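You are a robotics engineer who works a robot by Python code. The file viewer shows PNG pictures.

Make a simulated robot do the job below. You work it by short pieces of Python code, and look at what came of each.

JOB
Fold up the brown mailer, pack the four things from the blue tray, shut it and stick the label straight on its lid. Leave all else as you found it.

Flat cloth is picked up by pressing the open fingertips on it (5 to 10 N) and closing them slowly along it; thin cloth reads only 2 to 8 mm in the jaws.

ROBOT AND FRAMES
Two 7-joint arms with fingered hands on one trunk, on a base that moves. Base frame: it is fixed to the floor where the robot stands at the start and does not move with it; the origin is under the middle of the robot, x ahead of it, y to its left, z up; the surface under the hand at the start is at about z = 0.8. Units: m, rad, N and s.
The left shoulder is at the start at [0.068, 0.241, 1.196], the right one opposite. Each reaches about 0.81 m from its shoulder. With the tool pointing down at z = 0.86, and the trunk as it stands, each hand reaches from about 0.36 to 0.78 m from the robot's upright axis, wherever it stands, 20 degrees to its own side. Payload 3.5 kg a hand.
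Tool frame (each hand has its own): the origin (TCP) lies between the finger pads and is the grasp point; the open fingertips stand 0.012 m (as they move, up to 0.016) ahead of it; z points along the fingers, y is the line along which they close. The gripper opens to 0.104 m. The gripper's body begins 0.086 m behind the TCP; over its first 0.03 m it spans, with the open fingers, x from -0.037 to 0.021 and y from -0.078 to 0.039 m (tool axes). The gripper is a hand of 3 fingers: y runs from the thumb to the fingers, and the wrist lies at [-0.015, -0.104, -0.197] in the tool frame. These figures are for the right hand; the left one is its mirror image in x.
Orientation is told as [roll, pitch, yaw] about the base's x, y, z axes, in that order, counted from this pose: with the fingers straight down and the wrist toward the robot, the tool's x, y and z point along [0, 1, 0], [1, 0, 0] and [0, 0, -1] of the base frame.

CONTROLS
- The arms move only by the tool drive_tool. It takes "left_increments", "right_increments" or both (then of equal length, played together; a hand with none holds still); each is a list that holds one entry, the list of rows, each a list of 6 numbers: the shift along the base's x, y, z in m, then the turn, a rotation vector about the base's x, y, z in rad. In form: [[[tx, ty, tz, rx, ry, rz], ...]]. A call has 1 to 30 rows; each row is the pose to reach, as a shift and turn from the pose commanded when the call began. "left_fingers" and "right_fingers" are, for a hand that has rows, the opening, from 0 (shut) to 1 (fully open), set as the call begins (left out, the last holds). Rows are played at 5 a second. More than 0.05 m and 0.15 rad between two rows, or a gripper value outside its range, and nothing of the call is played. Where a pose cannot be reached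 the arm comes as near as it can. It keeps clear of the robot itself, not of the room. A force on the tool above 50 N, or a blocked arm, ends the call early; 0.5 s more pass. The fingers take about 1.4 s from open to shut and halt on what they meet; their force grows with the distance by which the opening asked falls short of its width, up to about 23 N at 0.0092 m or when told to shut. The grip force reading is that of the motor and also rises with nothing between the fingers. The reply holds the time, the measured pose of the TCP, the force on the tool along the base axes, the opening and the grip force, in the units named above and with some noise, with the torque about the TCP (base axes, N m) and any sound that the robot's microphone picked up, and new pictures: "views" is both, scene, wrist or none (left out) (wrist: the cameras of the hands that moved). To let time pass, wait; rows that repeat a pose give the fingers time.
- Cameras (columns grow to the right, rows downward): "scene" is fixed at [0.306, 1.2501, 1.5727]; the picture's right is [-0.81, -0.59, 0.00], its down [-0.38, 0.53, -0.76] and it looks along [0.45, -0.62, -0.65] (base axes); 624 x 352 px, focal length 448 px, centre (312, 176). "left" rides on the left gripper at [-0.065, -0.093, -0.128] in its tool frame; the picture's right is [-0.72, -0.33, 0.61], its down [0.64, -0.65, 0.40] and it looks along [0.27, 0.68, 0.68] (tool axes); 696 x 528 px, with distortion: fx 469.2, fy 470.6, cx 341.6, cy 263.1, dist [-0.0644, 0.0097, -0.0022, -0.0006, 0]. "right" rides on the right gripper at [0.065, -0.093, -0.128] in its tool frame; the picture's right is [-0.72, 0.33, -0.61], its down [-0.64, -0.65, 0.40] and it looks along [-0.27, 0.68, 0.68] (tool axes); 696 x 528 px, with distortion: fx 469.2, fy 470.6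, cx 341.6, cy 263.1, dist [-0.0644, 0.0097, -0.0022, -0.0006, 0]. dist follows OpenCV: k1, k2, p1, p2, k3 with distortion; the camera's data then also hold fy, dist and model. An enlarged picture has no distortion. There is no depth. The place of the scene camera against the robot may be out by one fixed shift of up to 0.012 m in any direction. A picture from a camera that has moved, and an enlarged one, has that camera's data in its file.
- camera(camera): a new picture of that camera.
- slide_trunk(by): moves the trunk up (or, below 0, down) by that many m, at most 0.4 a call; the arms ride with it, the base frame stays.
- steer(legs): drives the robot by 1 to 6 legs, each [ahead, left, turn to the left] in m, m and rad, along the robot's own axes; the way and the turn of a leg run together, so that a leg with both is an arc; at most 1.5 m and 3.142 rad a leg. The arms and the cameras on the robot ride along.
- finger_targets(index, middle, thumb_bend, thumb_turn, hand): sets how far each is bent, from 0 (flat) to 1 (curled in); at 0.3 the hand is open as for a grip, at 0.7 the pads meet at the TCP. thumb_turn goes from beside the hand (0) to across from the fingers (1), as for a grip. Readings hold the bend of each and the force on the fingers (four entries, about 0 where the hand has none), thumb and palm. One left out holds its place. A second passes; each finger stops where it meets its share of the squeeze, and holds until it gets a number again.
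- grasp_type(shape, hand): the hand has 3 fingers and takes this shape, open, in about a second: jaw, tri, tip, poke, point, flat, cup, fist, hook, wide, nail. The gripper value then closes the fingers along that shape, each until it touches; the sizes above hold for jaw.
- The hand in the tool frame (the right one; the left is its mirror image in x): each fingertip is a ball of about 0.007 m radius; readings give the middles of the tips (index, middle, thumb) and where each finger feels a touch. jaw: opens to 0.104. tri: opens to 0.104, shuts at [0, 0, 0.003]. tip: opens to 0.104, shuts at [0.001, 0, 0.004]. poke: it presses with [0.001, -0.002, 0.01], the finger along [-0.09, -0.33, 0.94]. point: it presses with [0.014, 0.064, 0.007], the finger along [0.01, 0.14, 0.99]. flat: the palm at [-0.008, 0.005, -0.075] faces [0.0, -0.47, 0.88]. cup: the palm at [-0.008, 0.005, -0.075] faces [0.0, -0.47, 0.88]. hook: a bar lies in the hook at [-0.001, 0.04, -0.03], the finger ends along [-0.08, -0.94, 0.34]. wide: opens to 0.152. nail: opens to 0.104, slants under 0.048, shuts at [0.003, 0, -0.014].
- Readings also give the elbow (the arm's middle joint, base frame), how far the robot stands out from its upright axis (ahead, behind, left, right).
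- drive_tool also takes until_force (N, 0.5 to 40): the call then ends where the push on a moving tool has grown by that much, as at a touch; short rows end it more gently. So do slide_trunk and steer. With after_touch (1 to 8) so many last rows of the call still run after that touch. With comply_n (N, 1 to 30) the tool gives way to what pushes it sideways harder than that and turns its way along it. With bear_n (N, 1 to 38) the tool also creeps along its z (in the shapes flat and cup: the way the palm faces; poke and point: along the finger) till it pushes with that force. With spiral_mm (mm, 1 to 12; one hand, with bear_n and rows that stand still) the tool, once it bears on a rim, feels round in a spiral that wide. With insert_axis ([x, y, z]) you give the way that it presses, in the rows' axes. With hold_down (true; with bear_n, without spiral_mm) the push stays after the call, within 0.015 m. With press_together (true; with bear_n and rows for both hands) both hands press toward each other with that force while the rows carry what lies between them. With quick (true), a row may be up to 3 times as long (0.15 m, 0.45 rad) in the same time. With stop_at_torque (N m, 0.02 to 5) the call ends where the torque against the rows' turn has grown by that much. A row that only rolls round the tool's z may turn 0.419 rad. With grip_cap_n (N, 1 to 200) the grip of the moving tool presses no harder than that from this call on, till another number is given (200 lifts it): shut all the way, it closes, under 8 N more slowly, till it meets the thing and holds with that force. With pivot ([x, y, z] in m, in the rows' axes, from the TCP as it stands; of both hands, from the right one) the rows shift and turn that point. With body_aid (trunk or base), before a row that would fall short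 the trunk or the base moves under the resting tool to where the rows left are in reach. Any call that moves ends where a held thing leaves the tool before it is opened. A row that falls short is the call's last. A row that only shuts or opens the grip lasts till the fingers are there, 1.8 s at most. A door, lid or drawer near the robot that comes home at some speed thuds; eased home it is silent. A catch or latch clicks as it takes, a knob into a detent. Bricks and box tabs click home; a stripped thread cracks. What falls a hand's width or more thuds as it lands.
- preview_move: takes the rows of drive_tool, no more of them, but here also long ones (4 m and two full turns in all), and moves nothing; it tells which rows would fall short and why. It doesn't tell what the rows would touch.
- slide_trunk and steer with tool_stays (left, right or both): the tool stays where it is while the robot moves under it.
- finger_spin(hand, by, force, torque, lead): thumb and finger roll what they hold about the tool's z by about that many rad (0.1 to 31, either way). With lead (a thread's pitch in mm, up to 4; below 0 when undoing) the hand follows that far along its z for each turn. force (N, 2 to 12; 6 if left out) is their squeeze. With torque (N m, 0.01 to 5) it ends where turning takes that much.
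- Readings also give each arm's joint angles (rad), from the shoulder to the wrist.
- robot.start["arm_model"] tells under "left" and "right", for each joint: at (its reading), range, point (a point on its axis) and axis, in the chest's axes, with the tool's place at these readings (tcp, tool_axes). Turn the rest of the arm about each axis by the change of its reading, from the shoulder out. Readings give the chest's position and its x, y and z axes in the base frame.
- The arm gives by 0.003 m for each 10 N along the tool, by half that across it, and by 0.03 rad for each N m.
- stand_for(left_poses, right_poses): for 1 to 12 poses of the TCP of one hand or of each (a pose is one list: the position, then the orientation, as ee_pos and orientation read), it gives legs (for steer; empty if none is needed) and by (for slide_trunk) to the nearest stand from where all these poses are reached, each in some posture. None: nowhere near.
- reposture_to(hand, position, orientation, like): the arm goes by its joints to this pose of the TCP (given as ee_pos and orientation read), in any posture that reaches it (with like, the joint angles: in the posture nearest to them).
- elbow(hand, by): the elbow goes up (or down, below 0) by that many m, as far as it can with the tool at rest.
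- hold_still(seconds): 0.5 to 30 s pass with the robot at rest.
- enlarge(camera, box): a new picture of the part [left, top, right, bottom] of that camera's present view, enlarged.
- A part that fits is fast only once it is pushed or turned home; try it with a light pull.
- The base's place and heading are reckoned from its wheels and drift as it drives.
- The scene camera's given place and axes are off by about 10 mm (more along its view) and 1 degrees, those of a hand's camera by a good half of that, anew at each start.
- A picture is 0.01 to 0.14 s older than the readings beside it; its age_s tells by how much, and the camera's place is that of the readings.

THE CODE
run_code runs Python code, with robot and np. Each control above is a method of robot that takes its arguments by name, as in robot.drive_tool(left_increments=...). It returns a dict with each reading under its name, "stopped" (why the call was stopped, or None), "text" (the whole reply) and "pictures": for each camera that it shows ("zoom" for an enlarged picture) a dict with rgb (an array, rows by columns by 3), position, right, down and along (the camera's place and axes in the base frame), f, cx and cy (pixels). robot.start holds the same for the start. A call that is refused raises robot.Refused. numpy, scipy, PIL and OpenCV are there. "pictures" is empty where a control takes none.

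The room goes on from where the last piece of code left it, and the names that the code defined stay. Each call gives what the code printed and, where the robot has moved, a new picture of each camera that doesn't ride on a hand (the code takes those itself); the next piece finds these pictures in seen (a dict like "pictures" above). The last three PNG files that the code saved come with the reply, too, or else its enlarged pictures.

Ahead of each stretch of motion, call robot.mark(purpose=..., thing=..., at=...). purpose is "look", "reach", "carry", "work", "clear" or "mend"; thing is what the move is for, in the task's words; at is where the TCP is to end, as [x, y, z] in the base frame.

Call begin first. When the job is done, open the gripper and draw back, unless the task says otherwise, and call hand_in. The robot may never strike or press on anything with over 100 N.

Request:
begin()

```text
The code runs in /workdir/runs/start0.
t: 0.0
left_ee_pos: [0.4188, 0.1157, 0.9387]
left_orientation: [0.0, -0.001, 0.0]
left_contact_force: [0.4, -0.2, 0.4]
left_wrist_torque: [0.0, 0.02, 0.01]
left_gripper_width: 0.1036
left_grip_force: 0.0
left_shape: jaw
left_bend: [0.3, 0.3, 0.3, 0.97]
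left_finger forces: [0.0, 0.0, 0.0, 0.0, 0.0, 0.0]
left_fingertips: [[-0.0058, 0.058, 0.0029], [0.011, 0.0588, 0.0037], [-0.0008, -0.0586, 0.0023]]
left_joint angles: [0.398, -0.031, -0.445, 2.351, -0.208, -2.007, 0.318]
left_elbow: [0.1711, 0.2196, 0.9132]
right_ee_pos: [0.4989, -0.2487, 0.9866]
right_orientation: [0.001, -0.001, 0.0]
right_contact_force: [-0.2, -0.2, 0.9]
right_wrist_torque: [-0.02, -0.03, -0.01]
right_gripper_width: 0.1037
right_grip_force: 0.1
right_shape: jaw
right_bend: [0.3, 0.3, 0.3, 0.97]
right_finger forces: [0.0, 0.0, 0.1, 0.0, 0.0, 0.0]
right_fingertips: [[0.0062, 0.0578, 0.0031], [-0.0113, 0.0588, 0.0041], [0.0007, -0.0584, 0.0017]]
right_joint angles: [0.667, 0.358, -0.145, 2.149, 0.36, -1.953, 0.333]
right_elbow: [0.2343, -0.3415, 0.9654]
trunk travel left (down, up): [-0.293, 0.461]
robot x, y, heading: [-0.0027, -0.0017, -0.006]
stands out: [0.575, 0.24, 0.299, 0.406]
chest position: [0.0484, -0.0001, 1.1995]
chest axes: [[0.9911, 0.0, -0.1332], [0.0, 1.0, 0.0], [0.1332, 0.0, 0.9911]]
at 0 s; pictures: scene
```

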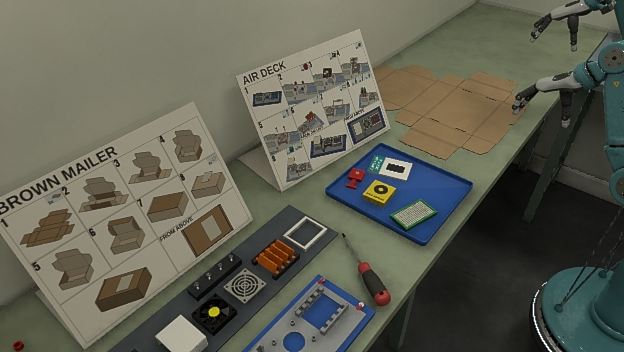

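```python
from PIL import Image
import numpy as np, json
def save(p,name): Image.fromarray(p['rgb']).save(name)
print(robot.start.keys())
print(robot.start['arm_model'])
for c in ['left','right']:
    r=robot.camera(camera=c); p=r['pictures'][c]; save(p,c+'.png'); print({k:v for k,v in p.items() if k!='rgb'})
r=robot.enlarge(camera='scene',box=[0,90,270,352]); save(r['pictures']['zoom'],'z1.png'); print(r['pictures']['zoom']['rgb'].shape)
```

```text
dict_keys(['stopped', 'text', 't', 'left_ee_pos', 'left_orientation', 'left_contact_force', 'left_wrist_torque', 'left_gripper_width', 'left_grip_force', 'left_shape', 'left_bend', 'left_finger forces', 'left_fingertips', 'left_joint angles', 'left_elbow', 'right_ee_pos', 'right_orientation', 'right_contact_force', 'right_wrist_torque', 'right_gripper_width', 'right_grip_force', 'right_shape', 'right_bend', 'right_finger forces', 'right_fingertips', 'right_joint angles', 'right_elbow', 'trunk travel left (down, up)', 'robot x, y, heading', 'stands out', 'chest position', 'chest axes', 'pictures', 'arm_model'])
{'left': {'at': [0.39794, -0.03194, -0.44488, 2.35166, -0.20787, -2.008, 0.31782], 'range': [[-1.15192, 2.96706], [-0.40143, 2.56563], [-2.56563, 2.56563], [0.03491, 2.51327], [-2.86234, 2.86234], [-2.00713, 2.00713], [-3.00197, 3.00197]], 'point': [[0.02, 0.1735, 0.0], [0.02, 0.2405, 0.0], [0.0551, 0.2376, -0.0834], [0.1606, 0.2186, -0.2675], [0.2132, 0.184, -0.1982], [0.2728, 0.1304, -0.0267], [0.3115, 0.1304, -0.0659]], 'axis': [[0.0, -1.0, 0.0], [0.9219, 0.0, 0.3875], [-0.3873, 0.0319, 0.9214], [-0.4079, -0.9022, -0.1403], [-0.3147, 0.2831, -0.906], [-0.2222, -0.9499, -0.2197], [-0.7028, -0.0001, 0.7114]], 'slides': [False, False, False, False, False, False, False], 'tcp': [0.4026, 0.1153, -0.2083], 'tool_axes': [[-0.0001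, 1.0, 0.0001], [0.9911, 0.0001, 0.1331], [0.1331, 0.0001, -0.9911]]}, 'right': {'at': [0.66602, 0.35692, -0.14504, 2.14798, 0.36041, -1.95233, 0.33336], 'range': [[-1.15192, 2.96706], [-0.40143, 2.56563], [-2.56563, 2.56563], [0.03491, 2.51327], [-2.86234, 2.86234], [-2.00713, 2.00713], [-3.00197, 3.00197]], 'point': [[0.02, -0.1735, 0.0], [0.02, -0.2405, 0.0], [0.0724, -0.2721, -0.0667], [0.2179, -0.342, -0.2058], [0.2767, -0.3212, -0.136], [0.3453, -0.2636, 0.0308], [0.384, -0.2636, -0.0084]], 'axis': [[0.0, -1.0, 0.0], [-0.7863, 0.0, -0.6179], [0.5789, -0.3494, -0.7367], [-0.1001, -0.9271, 0.3611], [0.3622, 0.3041, 0.8811], [0.2331, -0.9448, 0.2302], [0.7027, 0.0, -0.7115]], 'slides': [False, False, False, False, False, False, False], 'tcp': [0.4751, -0.2486, -0.1508], 'tool_axes': [[-0.0004, 1.0, -0.0004], [0.9911, 0.0004, 0.133], [0.133, -0.0003, -0.9911]]}}
{'position': array([0.3268, 0.0512, 1.0662]), 'right': array([-0.3245, -0.7187, -0.6149]), 'down': array([-0.6528,  0.6406, -0.4043]), 'along': array([ 0.6845,  0.2701, -0.6771]), 'f': 469.2, 'cx': 341.6, 'cy': 263.1, 'fy': 470.6, 'dist': array([-0.0644,  0.0097, -0.0022, -0.0006,  0.    ]), 'model': 'radial', 'age_s': 0.075}
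{'position': array([ 0.4061, -0.1833,  1.1149]), 'right': array([ 0.3266, -0.7193,  0.6132]), 'down': array([-0.6529, -0.6408, -0.4039]), 'along': array([ 0.6835, -0.2684, -0.6789]), 'f': 469.2, 'cx': 341.6, 'cy': 263.1, 'fy': 470.6, 'dist': array([-0.0644,  0.0097, -0.0022, -0.0006,  0.    ]), 'model': 'radial', 'age_s': 0.081}
(352, 624, 3)
at 0 s; pictures: left.png, right.png, z1.png
```

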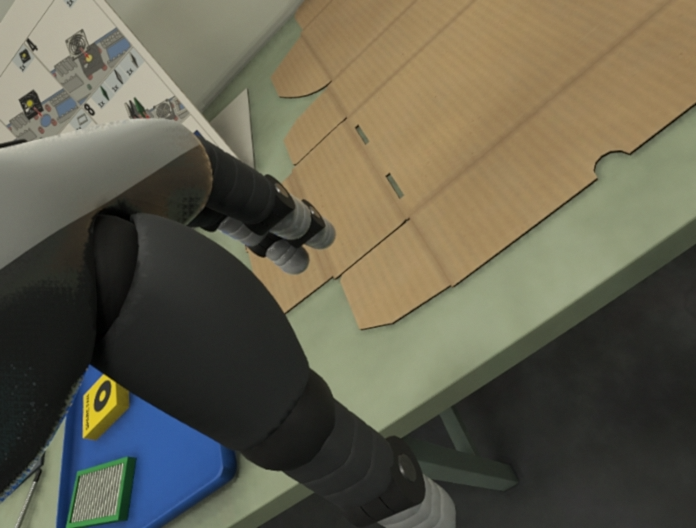

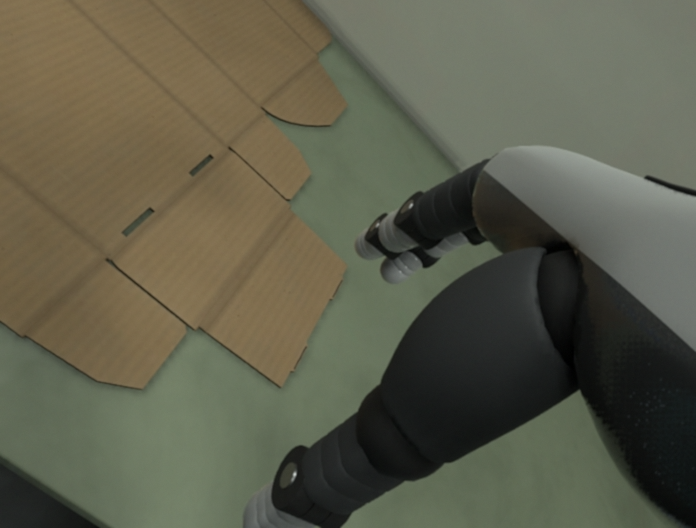

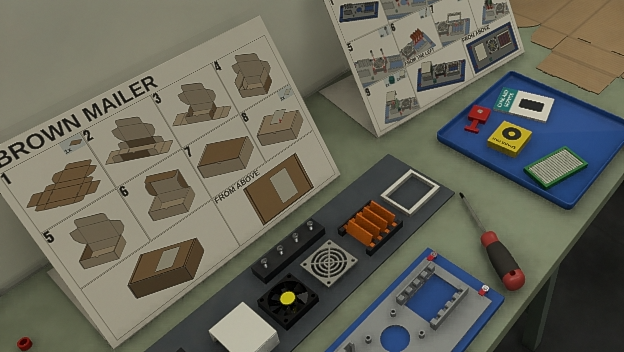

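```python
def zoom(cam,box,name,scale=2):
    r=robot.enlarge(camera=cam,box=box); p=r['pictures']['zoom']
    im=Image.fromarray(p['rgb']); im=im.resize((im.width*scale,im.height*scale),Image.LANCZOS); im.save(name); return p
z1=zoom('scene',[0,160,140,260],'z1.png')
z2=zoom('scene',[110,110,250,220],'z2.png')
z3=zoom('scene',[30,200,250,330],'z3.png')
```

```text
at 0 s; pictures: z1.png, z2.png, z3.png
```

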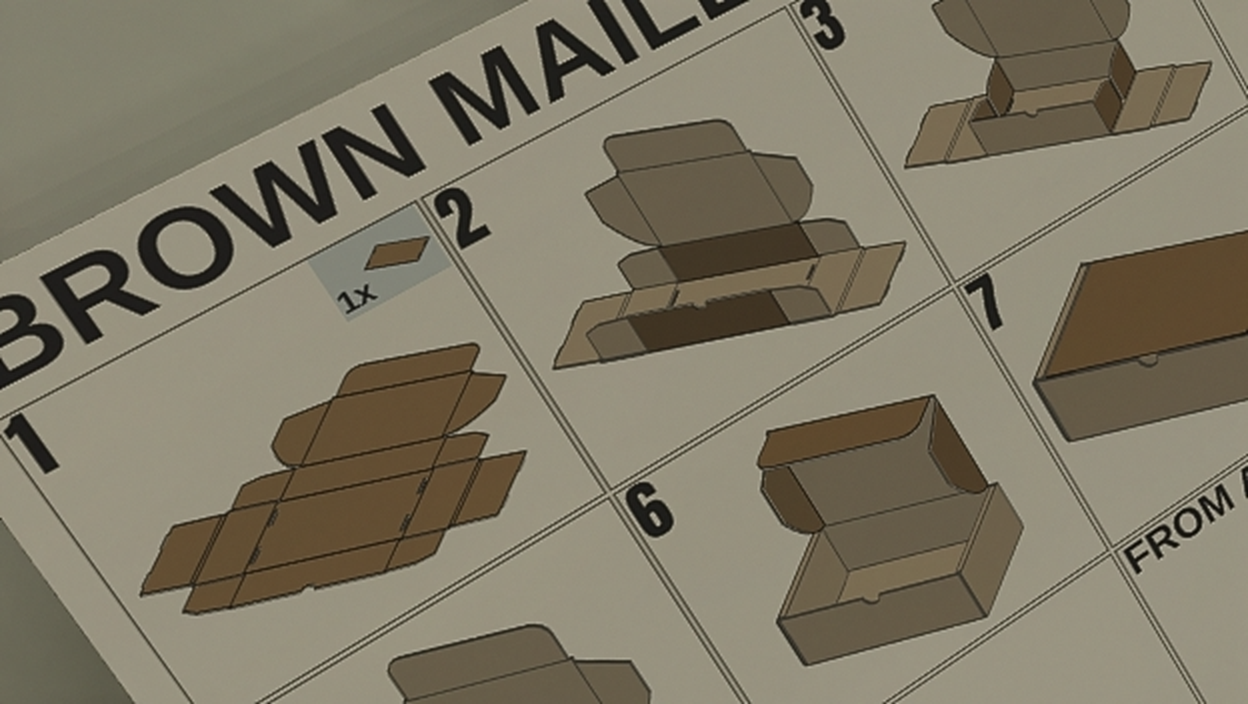

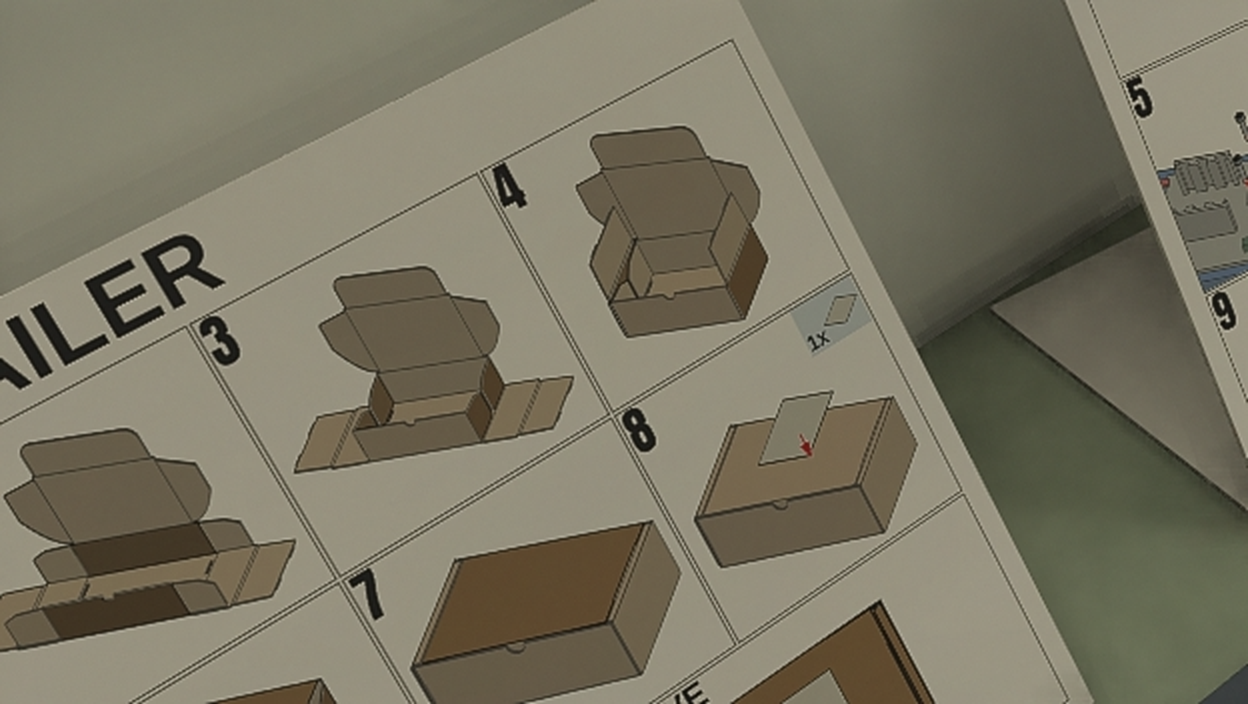

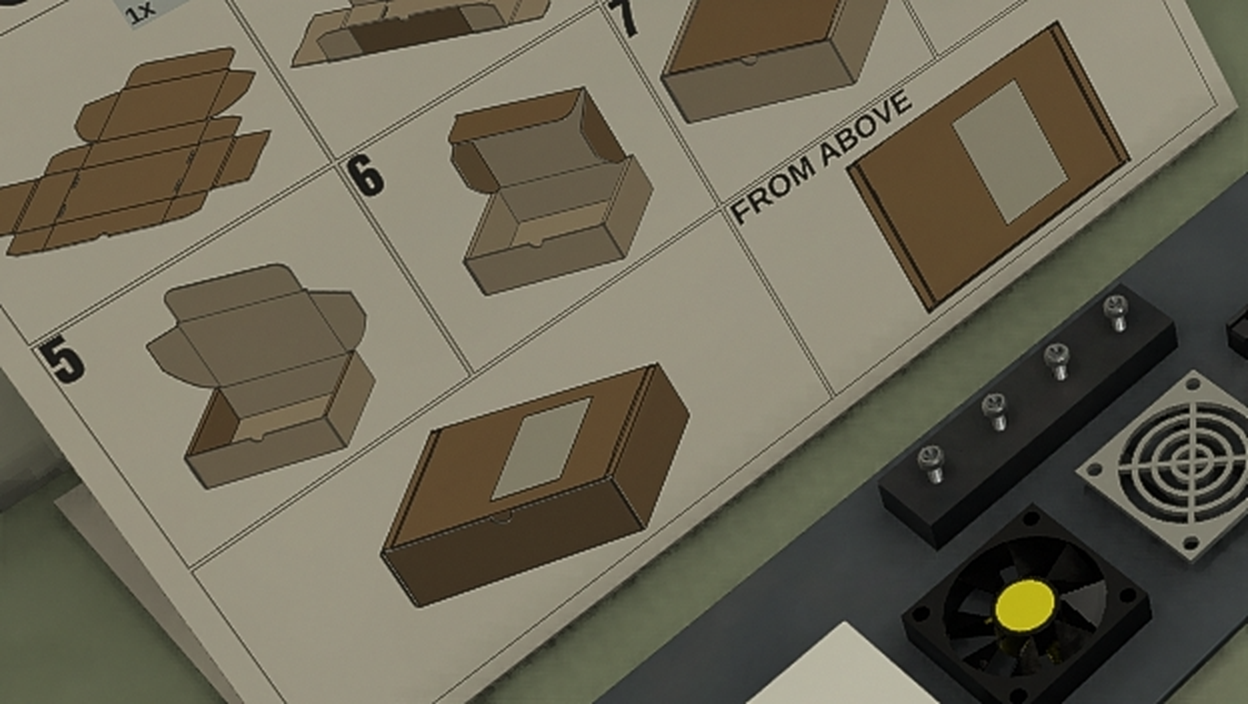

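```python
zt=zoom('scene',[320,140,480,250],'z1.png')
zb=zoom('scene',[360,55,540,165],'z2.png')
zt2=zoom('scene',[335,150,430,210],'z3.png')
print({k:v for k,v in zt.items() if k!='rgb'})
```

```text
{'position': array([0.306 , 1.2501, 1.5727]), 'right': array([-0.8101, -0.5863,  0.    ]), 'down': array([-0.3813,  0.5269, -0.7596]), 'along': array([ 0.4453, -0.6154, -0.6504]), 'f': 1433.8, 'cx': 30.4, 'cy': 115.2, 'age_s': 0.081}
at 0 s; pictures: z1.png, z2.png, z3.png
```

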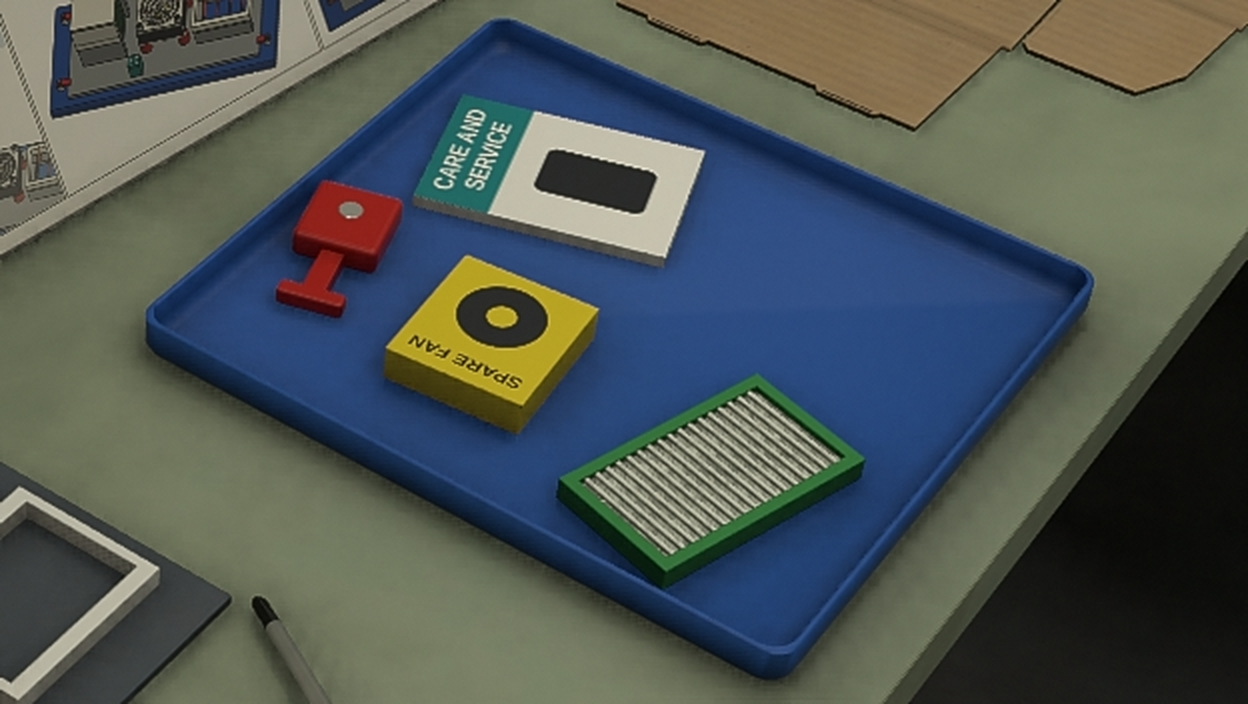

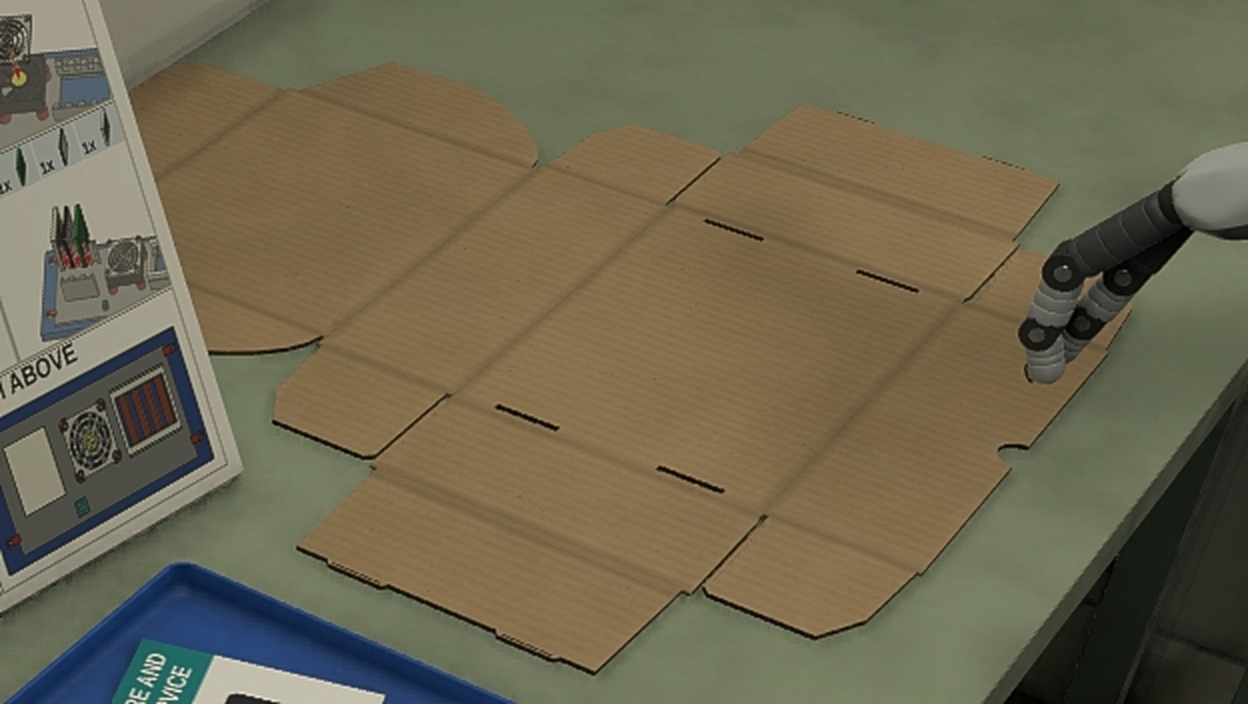

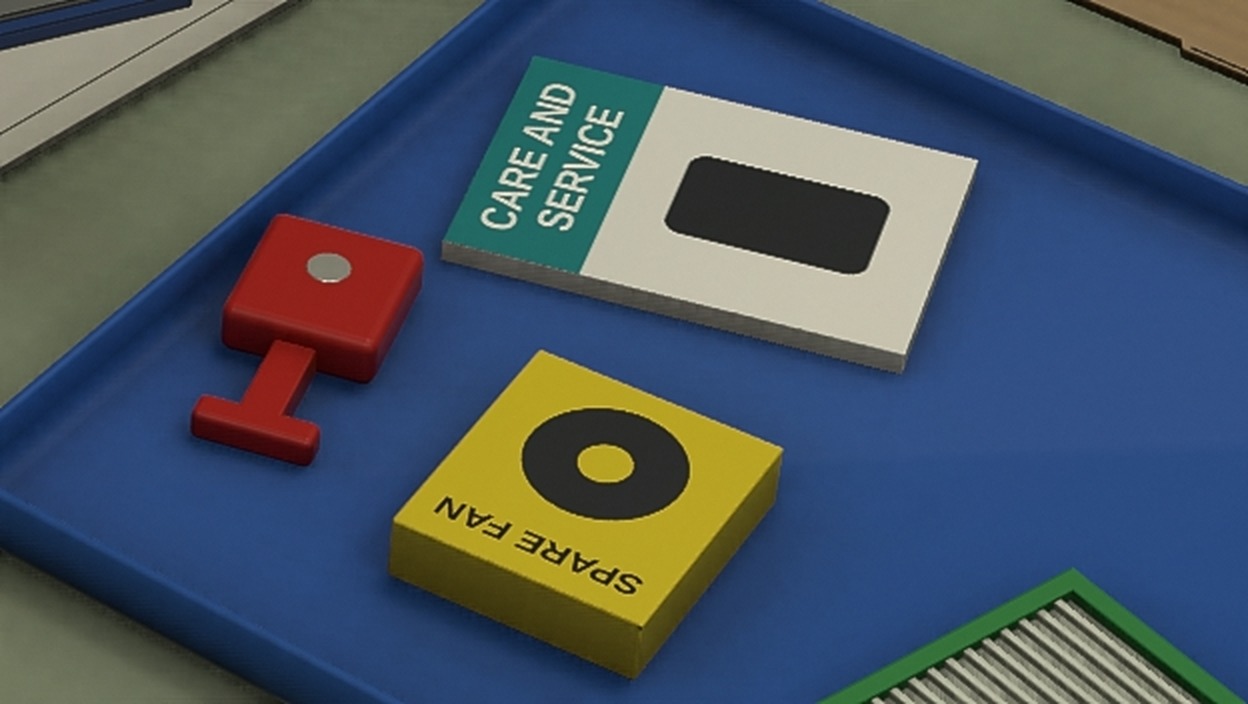

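```python
_=zoom('scene',[400,0,624,126],'z1.png')
_=zoom('scene',[150,200,420,352],'z2.png')
_=zoom('scene',[220,20,420,200],'z3.png')
```

```text
at 0 s; pictures: z1.png, z2.png, z3.png
```

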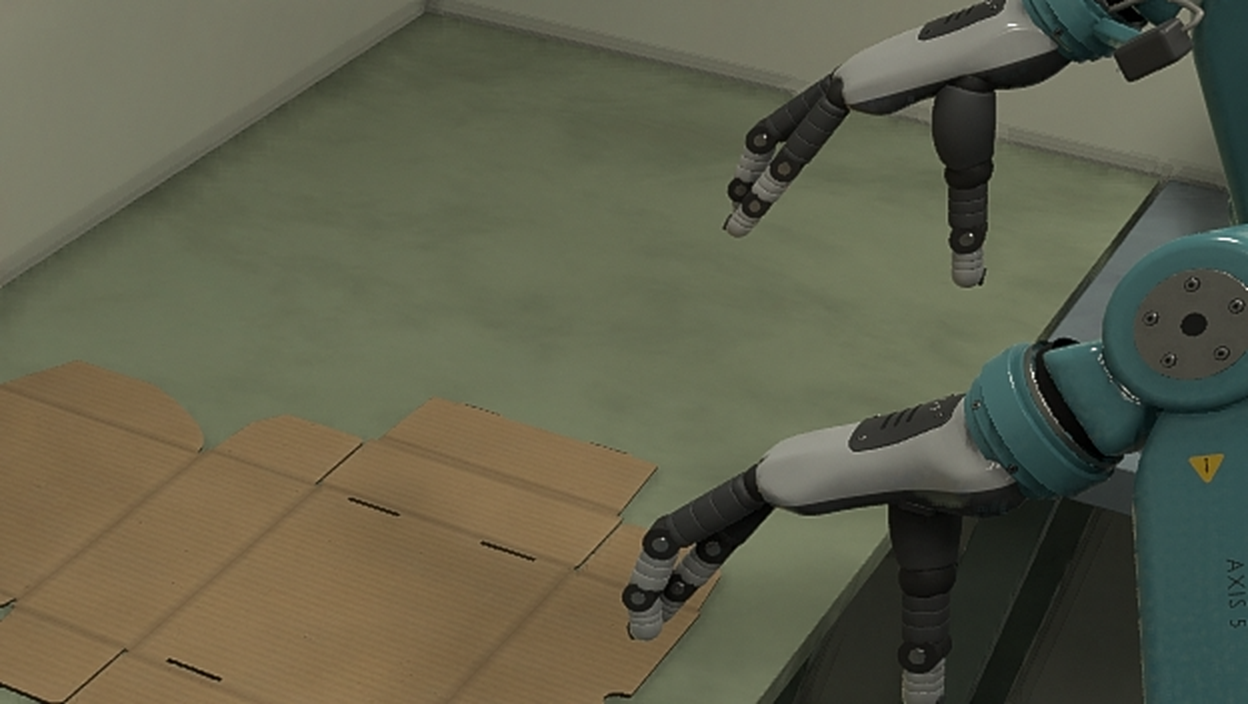

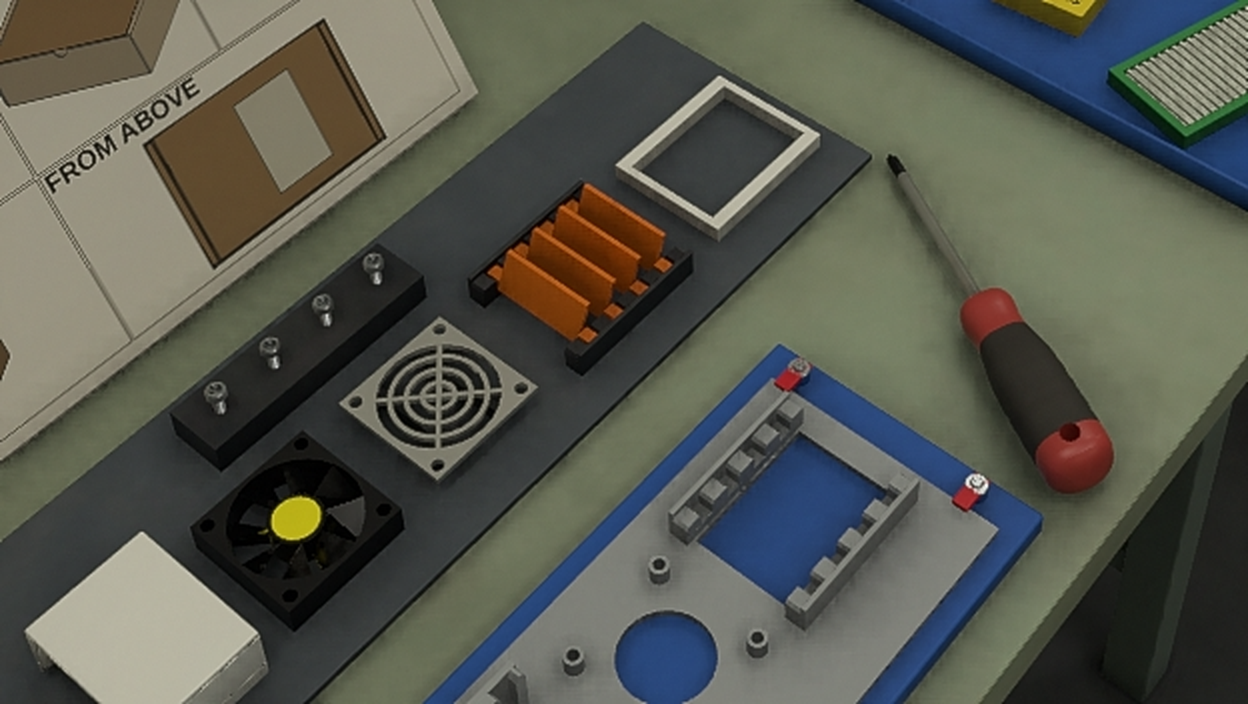

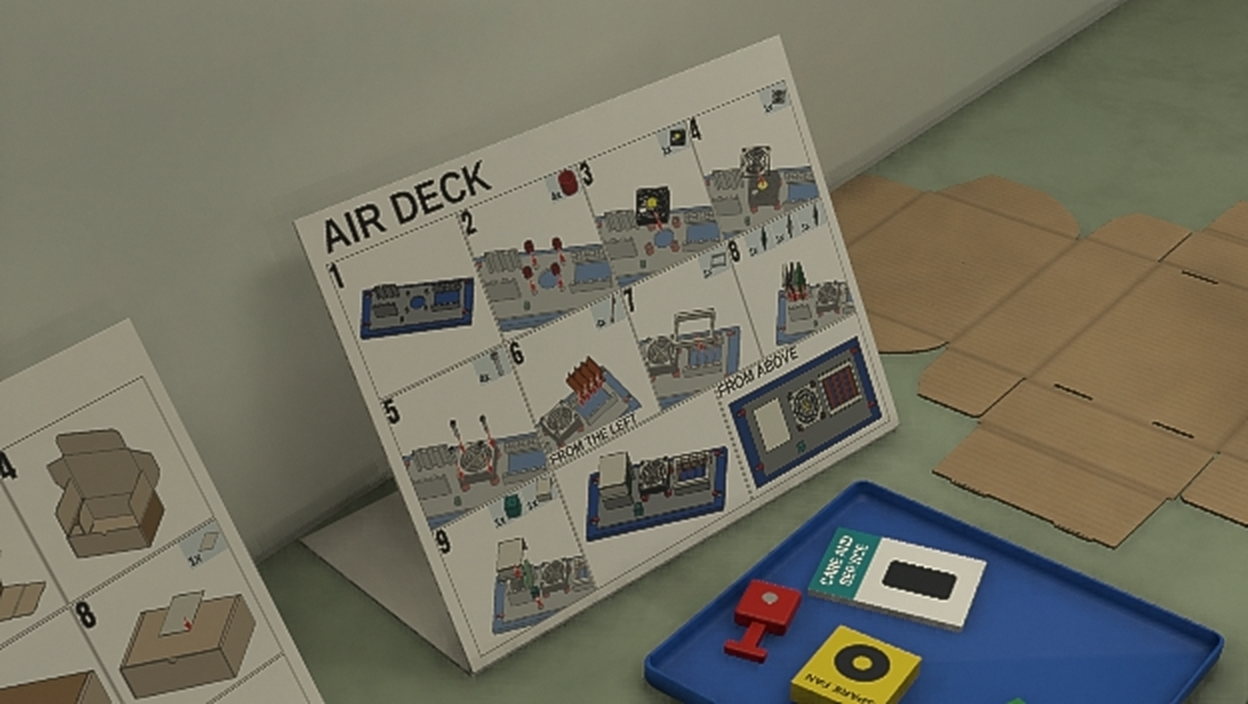

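```python
import cv2
from scipy.spatial.transform import Rotation as Rot
def proj(p,X):
    X=np.asarray(X,float); d=X-p['position']
    x=d@p['right']; y=d@p['down']; z=d@p['along']
    x=x/z; y=y/z
    if 'dist' in p and p.get('dist') is not None:
        k1,k2,p1,p2,k3=p['dist']; r2=x*x+y*y; s=1+k1*r2+k2*r2*r2+k3*r2**3
        x,y=x*s+2*p1*x*y+p2*(r2+2*x*x), y*s+p1*(r2+2*y*y)+2*p2*x*y
    return np.stack([p['cx']+p['f']*x,p['cy']+p.get('fy',p['f'])*y],-1),z
def ray(p,u,v):
    if 'dist' in p and p.get('dist') is not None:
        K=np.array([[p['f'],0,p['cx']],[0,p['fy'],p['cy']],[0,0,1]])
        x,y=cv2.undistortPoints(np.array([[[u,v]]],float),K,np.array(p['dist'],float))[0,0]
    else: x=(u-p['cx'])/p['f']; y=(v-p['cy'])/p['f']
    d=p['along']+x*p['right']+y*p['down']; return d/np.linalg.norm(d)
def hit(p,u,v,z=0.8):
    d=ray(p,u,v); return p['position']+d*(z-p['position'][2])/d[2]
def tri(obs):
    A=np.zeros((3,3)); b=np.zeros(3)
    for p,u,v in obs:
        d=ray(p,u,v); M=np.eye(3)-np.outer(d,d); A+=M; b+=M@p['position']
    X=np.linalg.solve(A,b)
    return X,[np.linalg.norm(np.cross(X-p['position'],ray(p,u,v))) for p,u,v in obs]
def topmap(p,x0,x1,y0,y1,z=0.8,res=0.001,grid=0.05):
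    xs=np.arange(x1,x0,-res); ys=np.arange(y1,y0,-res)
    XX,YY=np.meshgrid(xs,ys,indexing='ij')
    uv,zz=proj(p,np.stack([XX,YY,np.full_like(XX,z)],-1))
    uv[zz<0.01]=-1e4
    im=cv2.remap(p['rgb'],uv[...,0].astype(np.float32),uv[...,1].astype(np.float32),cv2.INTER_CUBIC)
    im=np.ascontiguousarray(im)
    if grid:
        for gx in np.arange(np.ceil(x0/grid)*grid,x1,grid):
            r=int(round((x1-gx)/res)); ov=im.copy(); cv2.line(ov,(0,r),(im.shape[1],r),(255,255,255),1); im=cv2.addWeighted(ov,0.25,im,0.75,0); cv2.putText(im,'%.2f'%gx,(2,r-2),0,0.4,(255,255,0),1)
        for gy in np.arange(np.ceil(y0/grid)*grid,y1,grid):
            c=int(round((y1-gy)/res)); ov=im.copy(); cv2.line(ov,(c,0),(c,im.shape[0]),(255,255,255),1); im=cv2.addWeighted(ov,0.25,im,0.75,0); cv2.putText(im,'%.2f'%gy,(c+2,12),0,0.4,(255,255,0),1)
    return im
S0=robot.camera(camera='scene')['pictures']['scene']
L0=robot.camera(camera='left')['pictures']['left']
R0=robot.camera(camera='right')['pictures']['right']
Image.fromarray(topmap(S0,0.2,1.2,-1.2,1.5,res=0.002,grid=0.1)).save('m1.png')
Image.fromarray(topmap(L0,0.3,1.1,-0.5,0.7,res=0.001)).save('m2.png')
Image.fromarray(topmap(R0,0.3,1.1,-0.9,0.3,res=0.001)).save('m3.png')
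```

```text
at 0 s; pictures: m1.png, m2.png, m3.png
```

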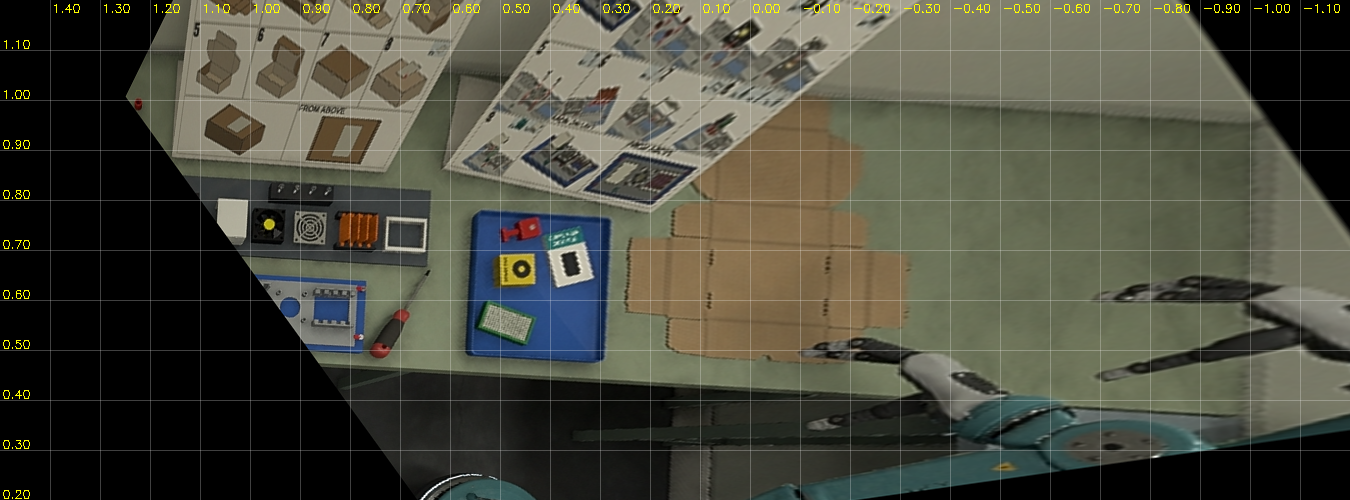

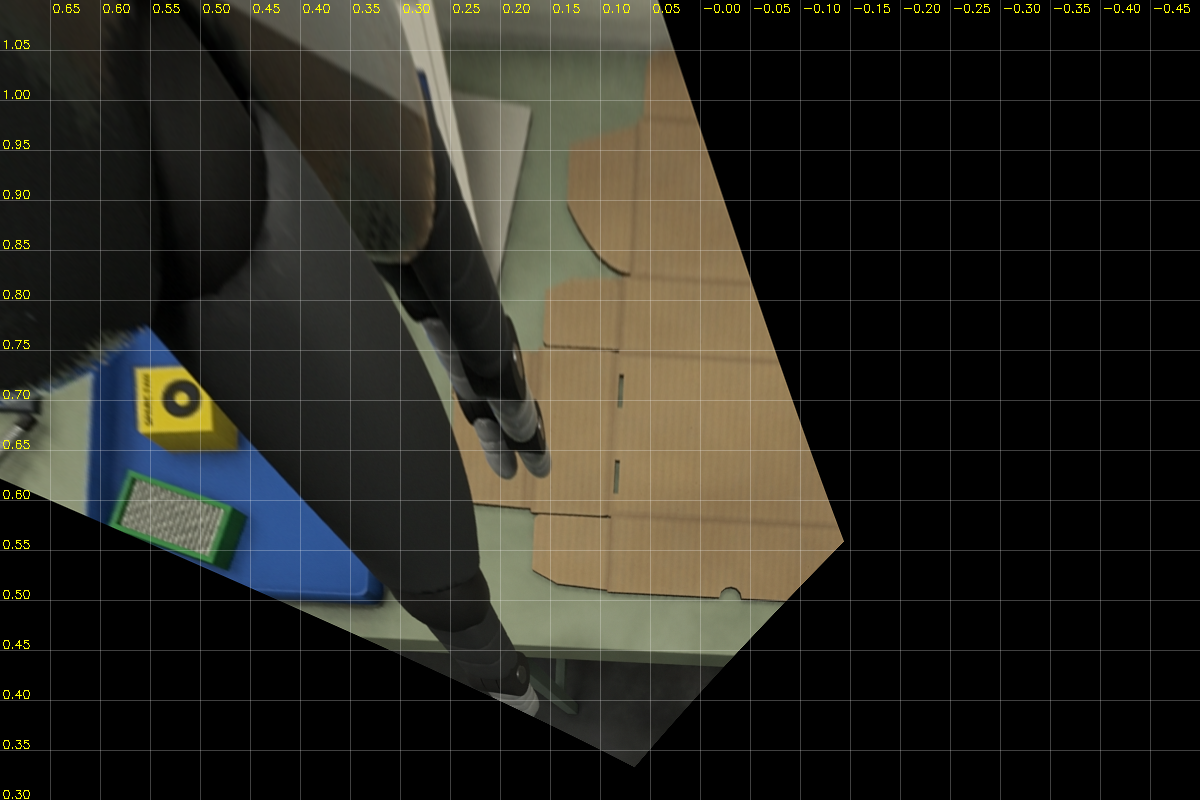

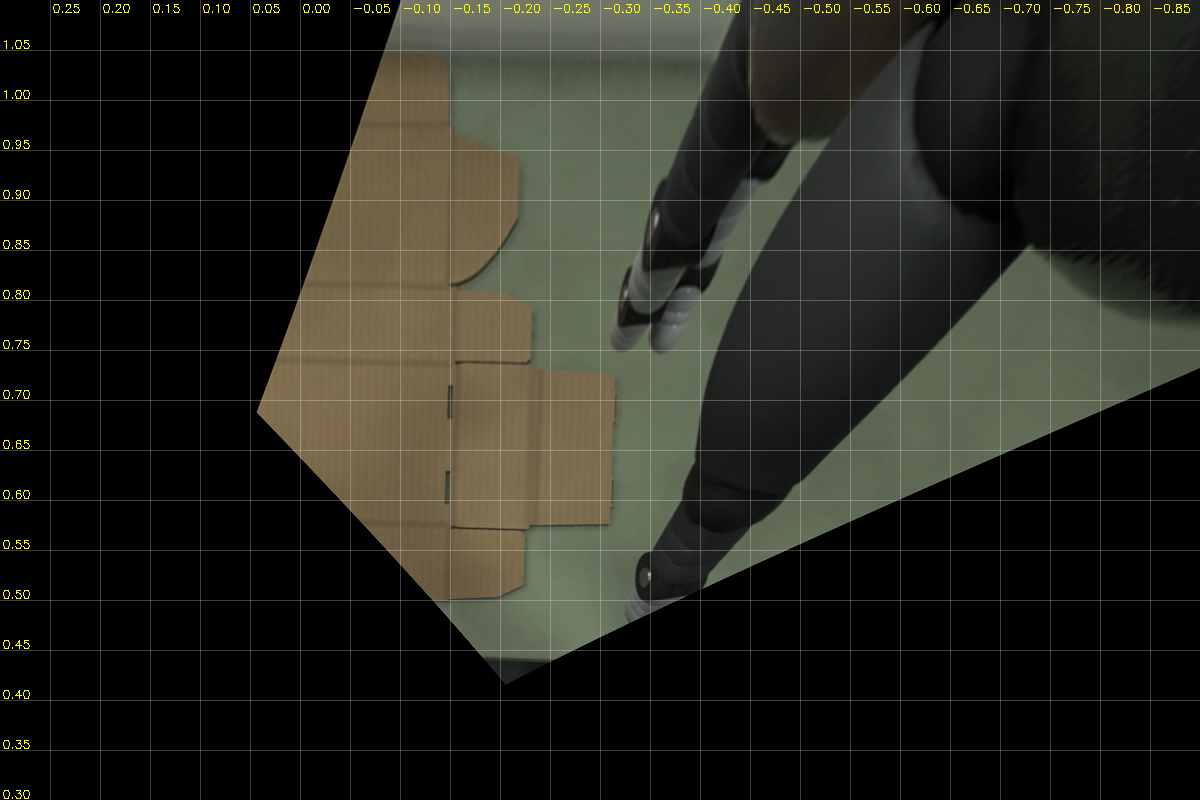

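```python
_=zoom('scene',[520,0,624,130],'z1.png')
_=zoom('scene',[0,260,160,352],'z2.png')
_=zoom('scene',[420,120,624,352],'z3.png')
```

```text
at 0 s; pictures: z1.png, z2.png, z3.png
```

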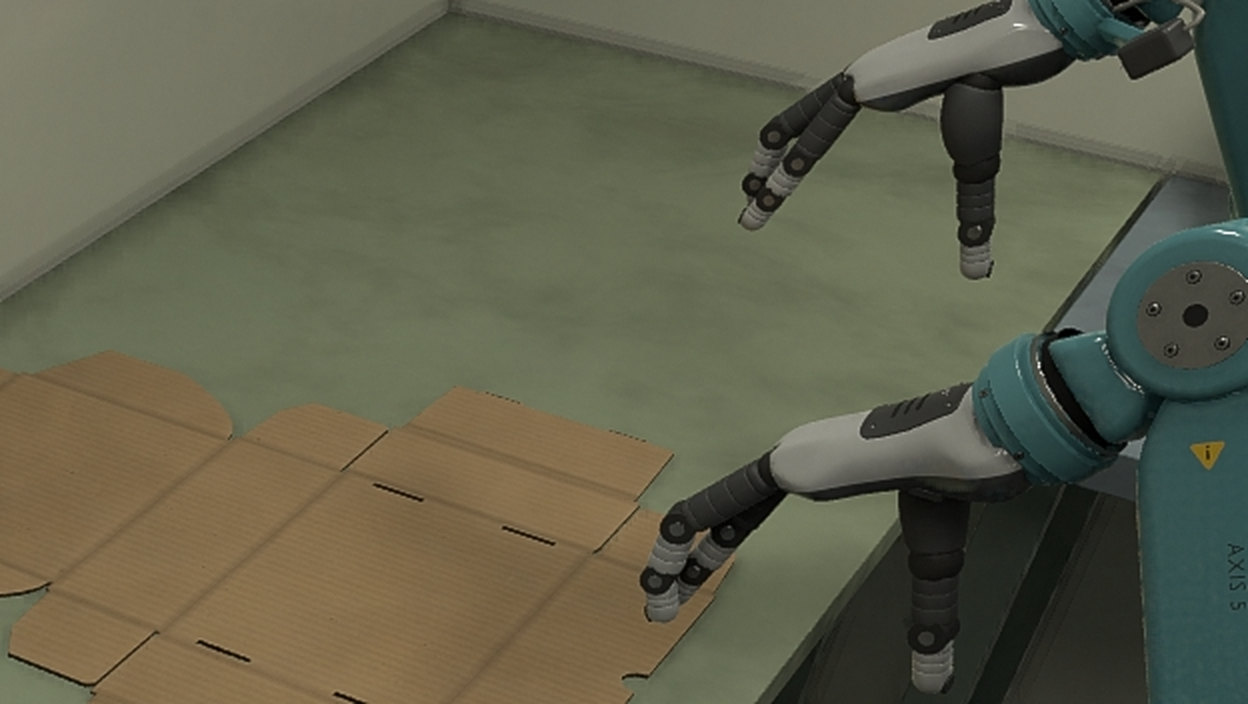

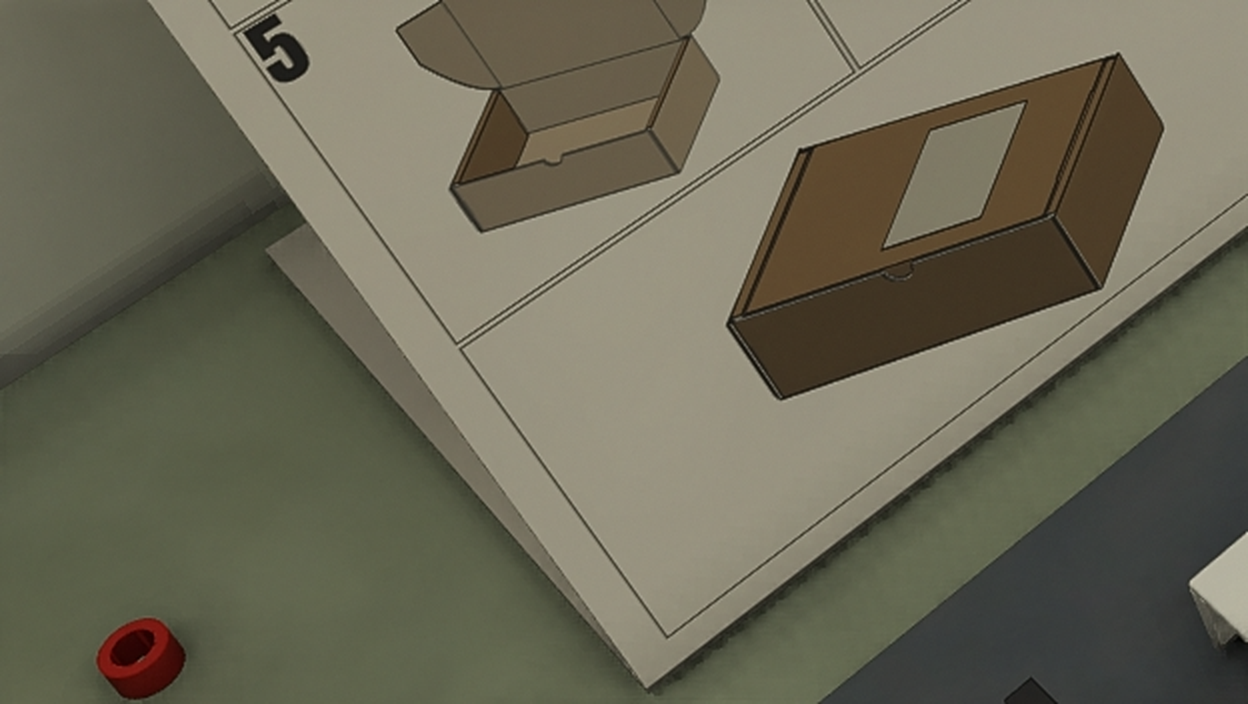

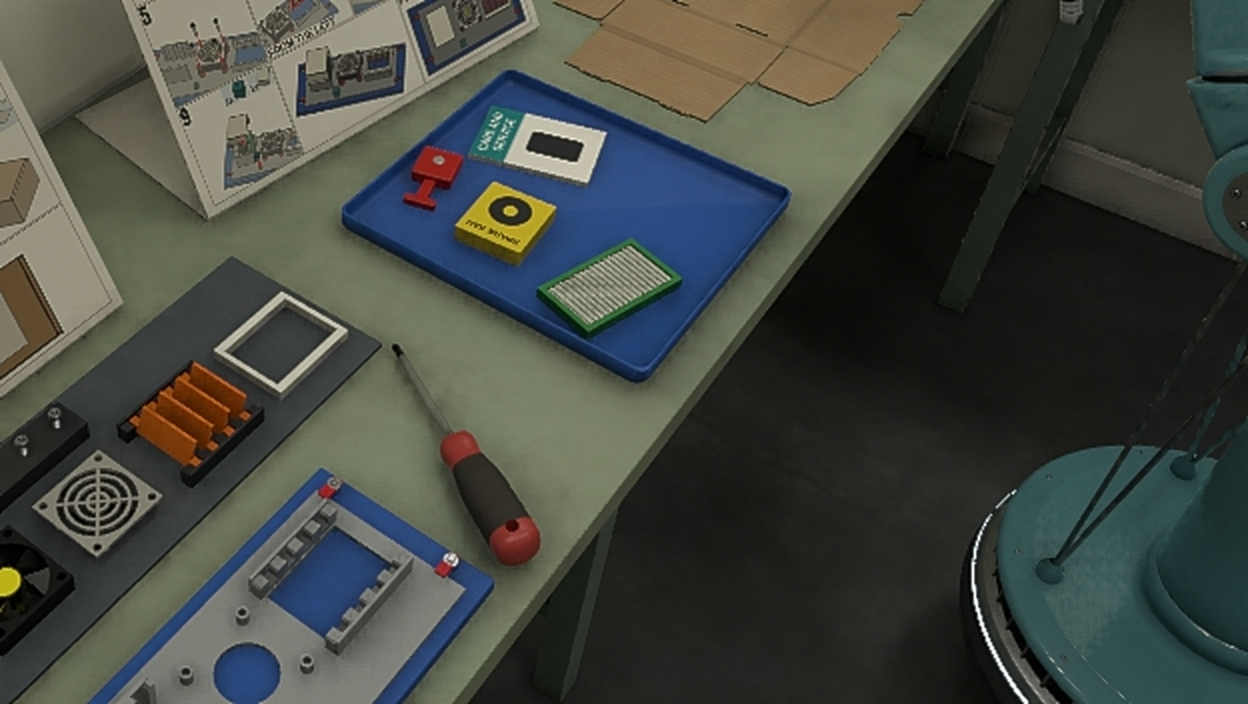

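```python
zl=zoom('left',[270,170,500,345],'z1.png',scale=2)
zr=zoom('right',[80,160,380,400],'z2.png',scale=2)
zr2=zoom('right',[170,0,420,200],'z3.png',scale=2)
print(zl['rgb'].shape,{k:v for k,v in zl.items() if k!='rgb'})
```

```text
(524, 696, 3) {'position': array([0.3268, 0.0512, 1.0662]), 'right': array([-0.3245, -0.7187, -0.6149]), 'down': array([-0.6528,  0.6406, -0.4043]), 'along': array([ 0.6845,  0.2701, -0.6771]), 'f': 1394.0, 'cx': 216.8, 'cy': 277.8, 'age_s': 0.075}
at 0 s; pictures: z1.png, z2.png, z3.png
```

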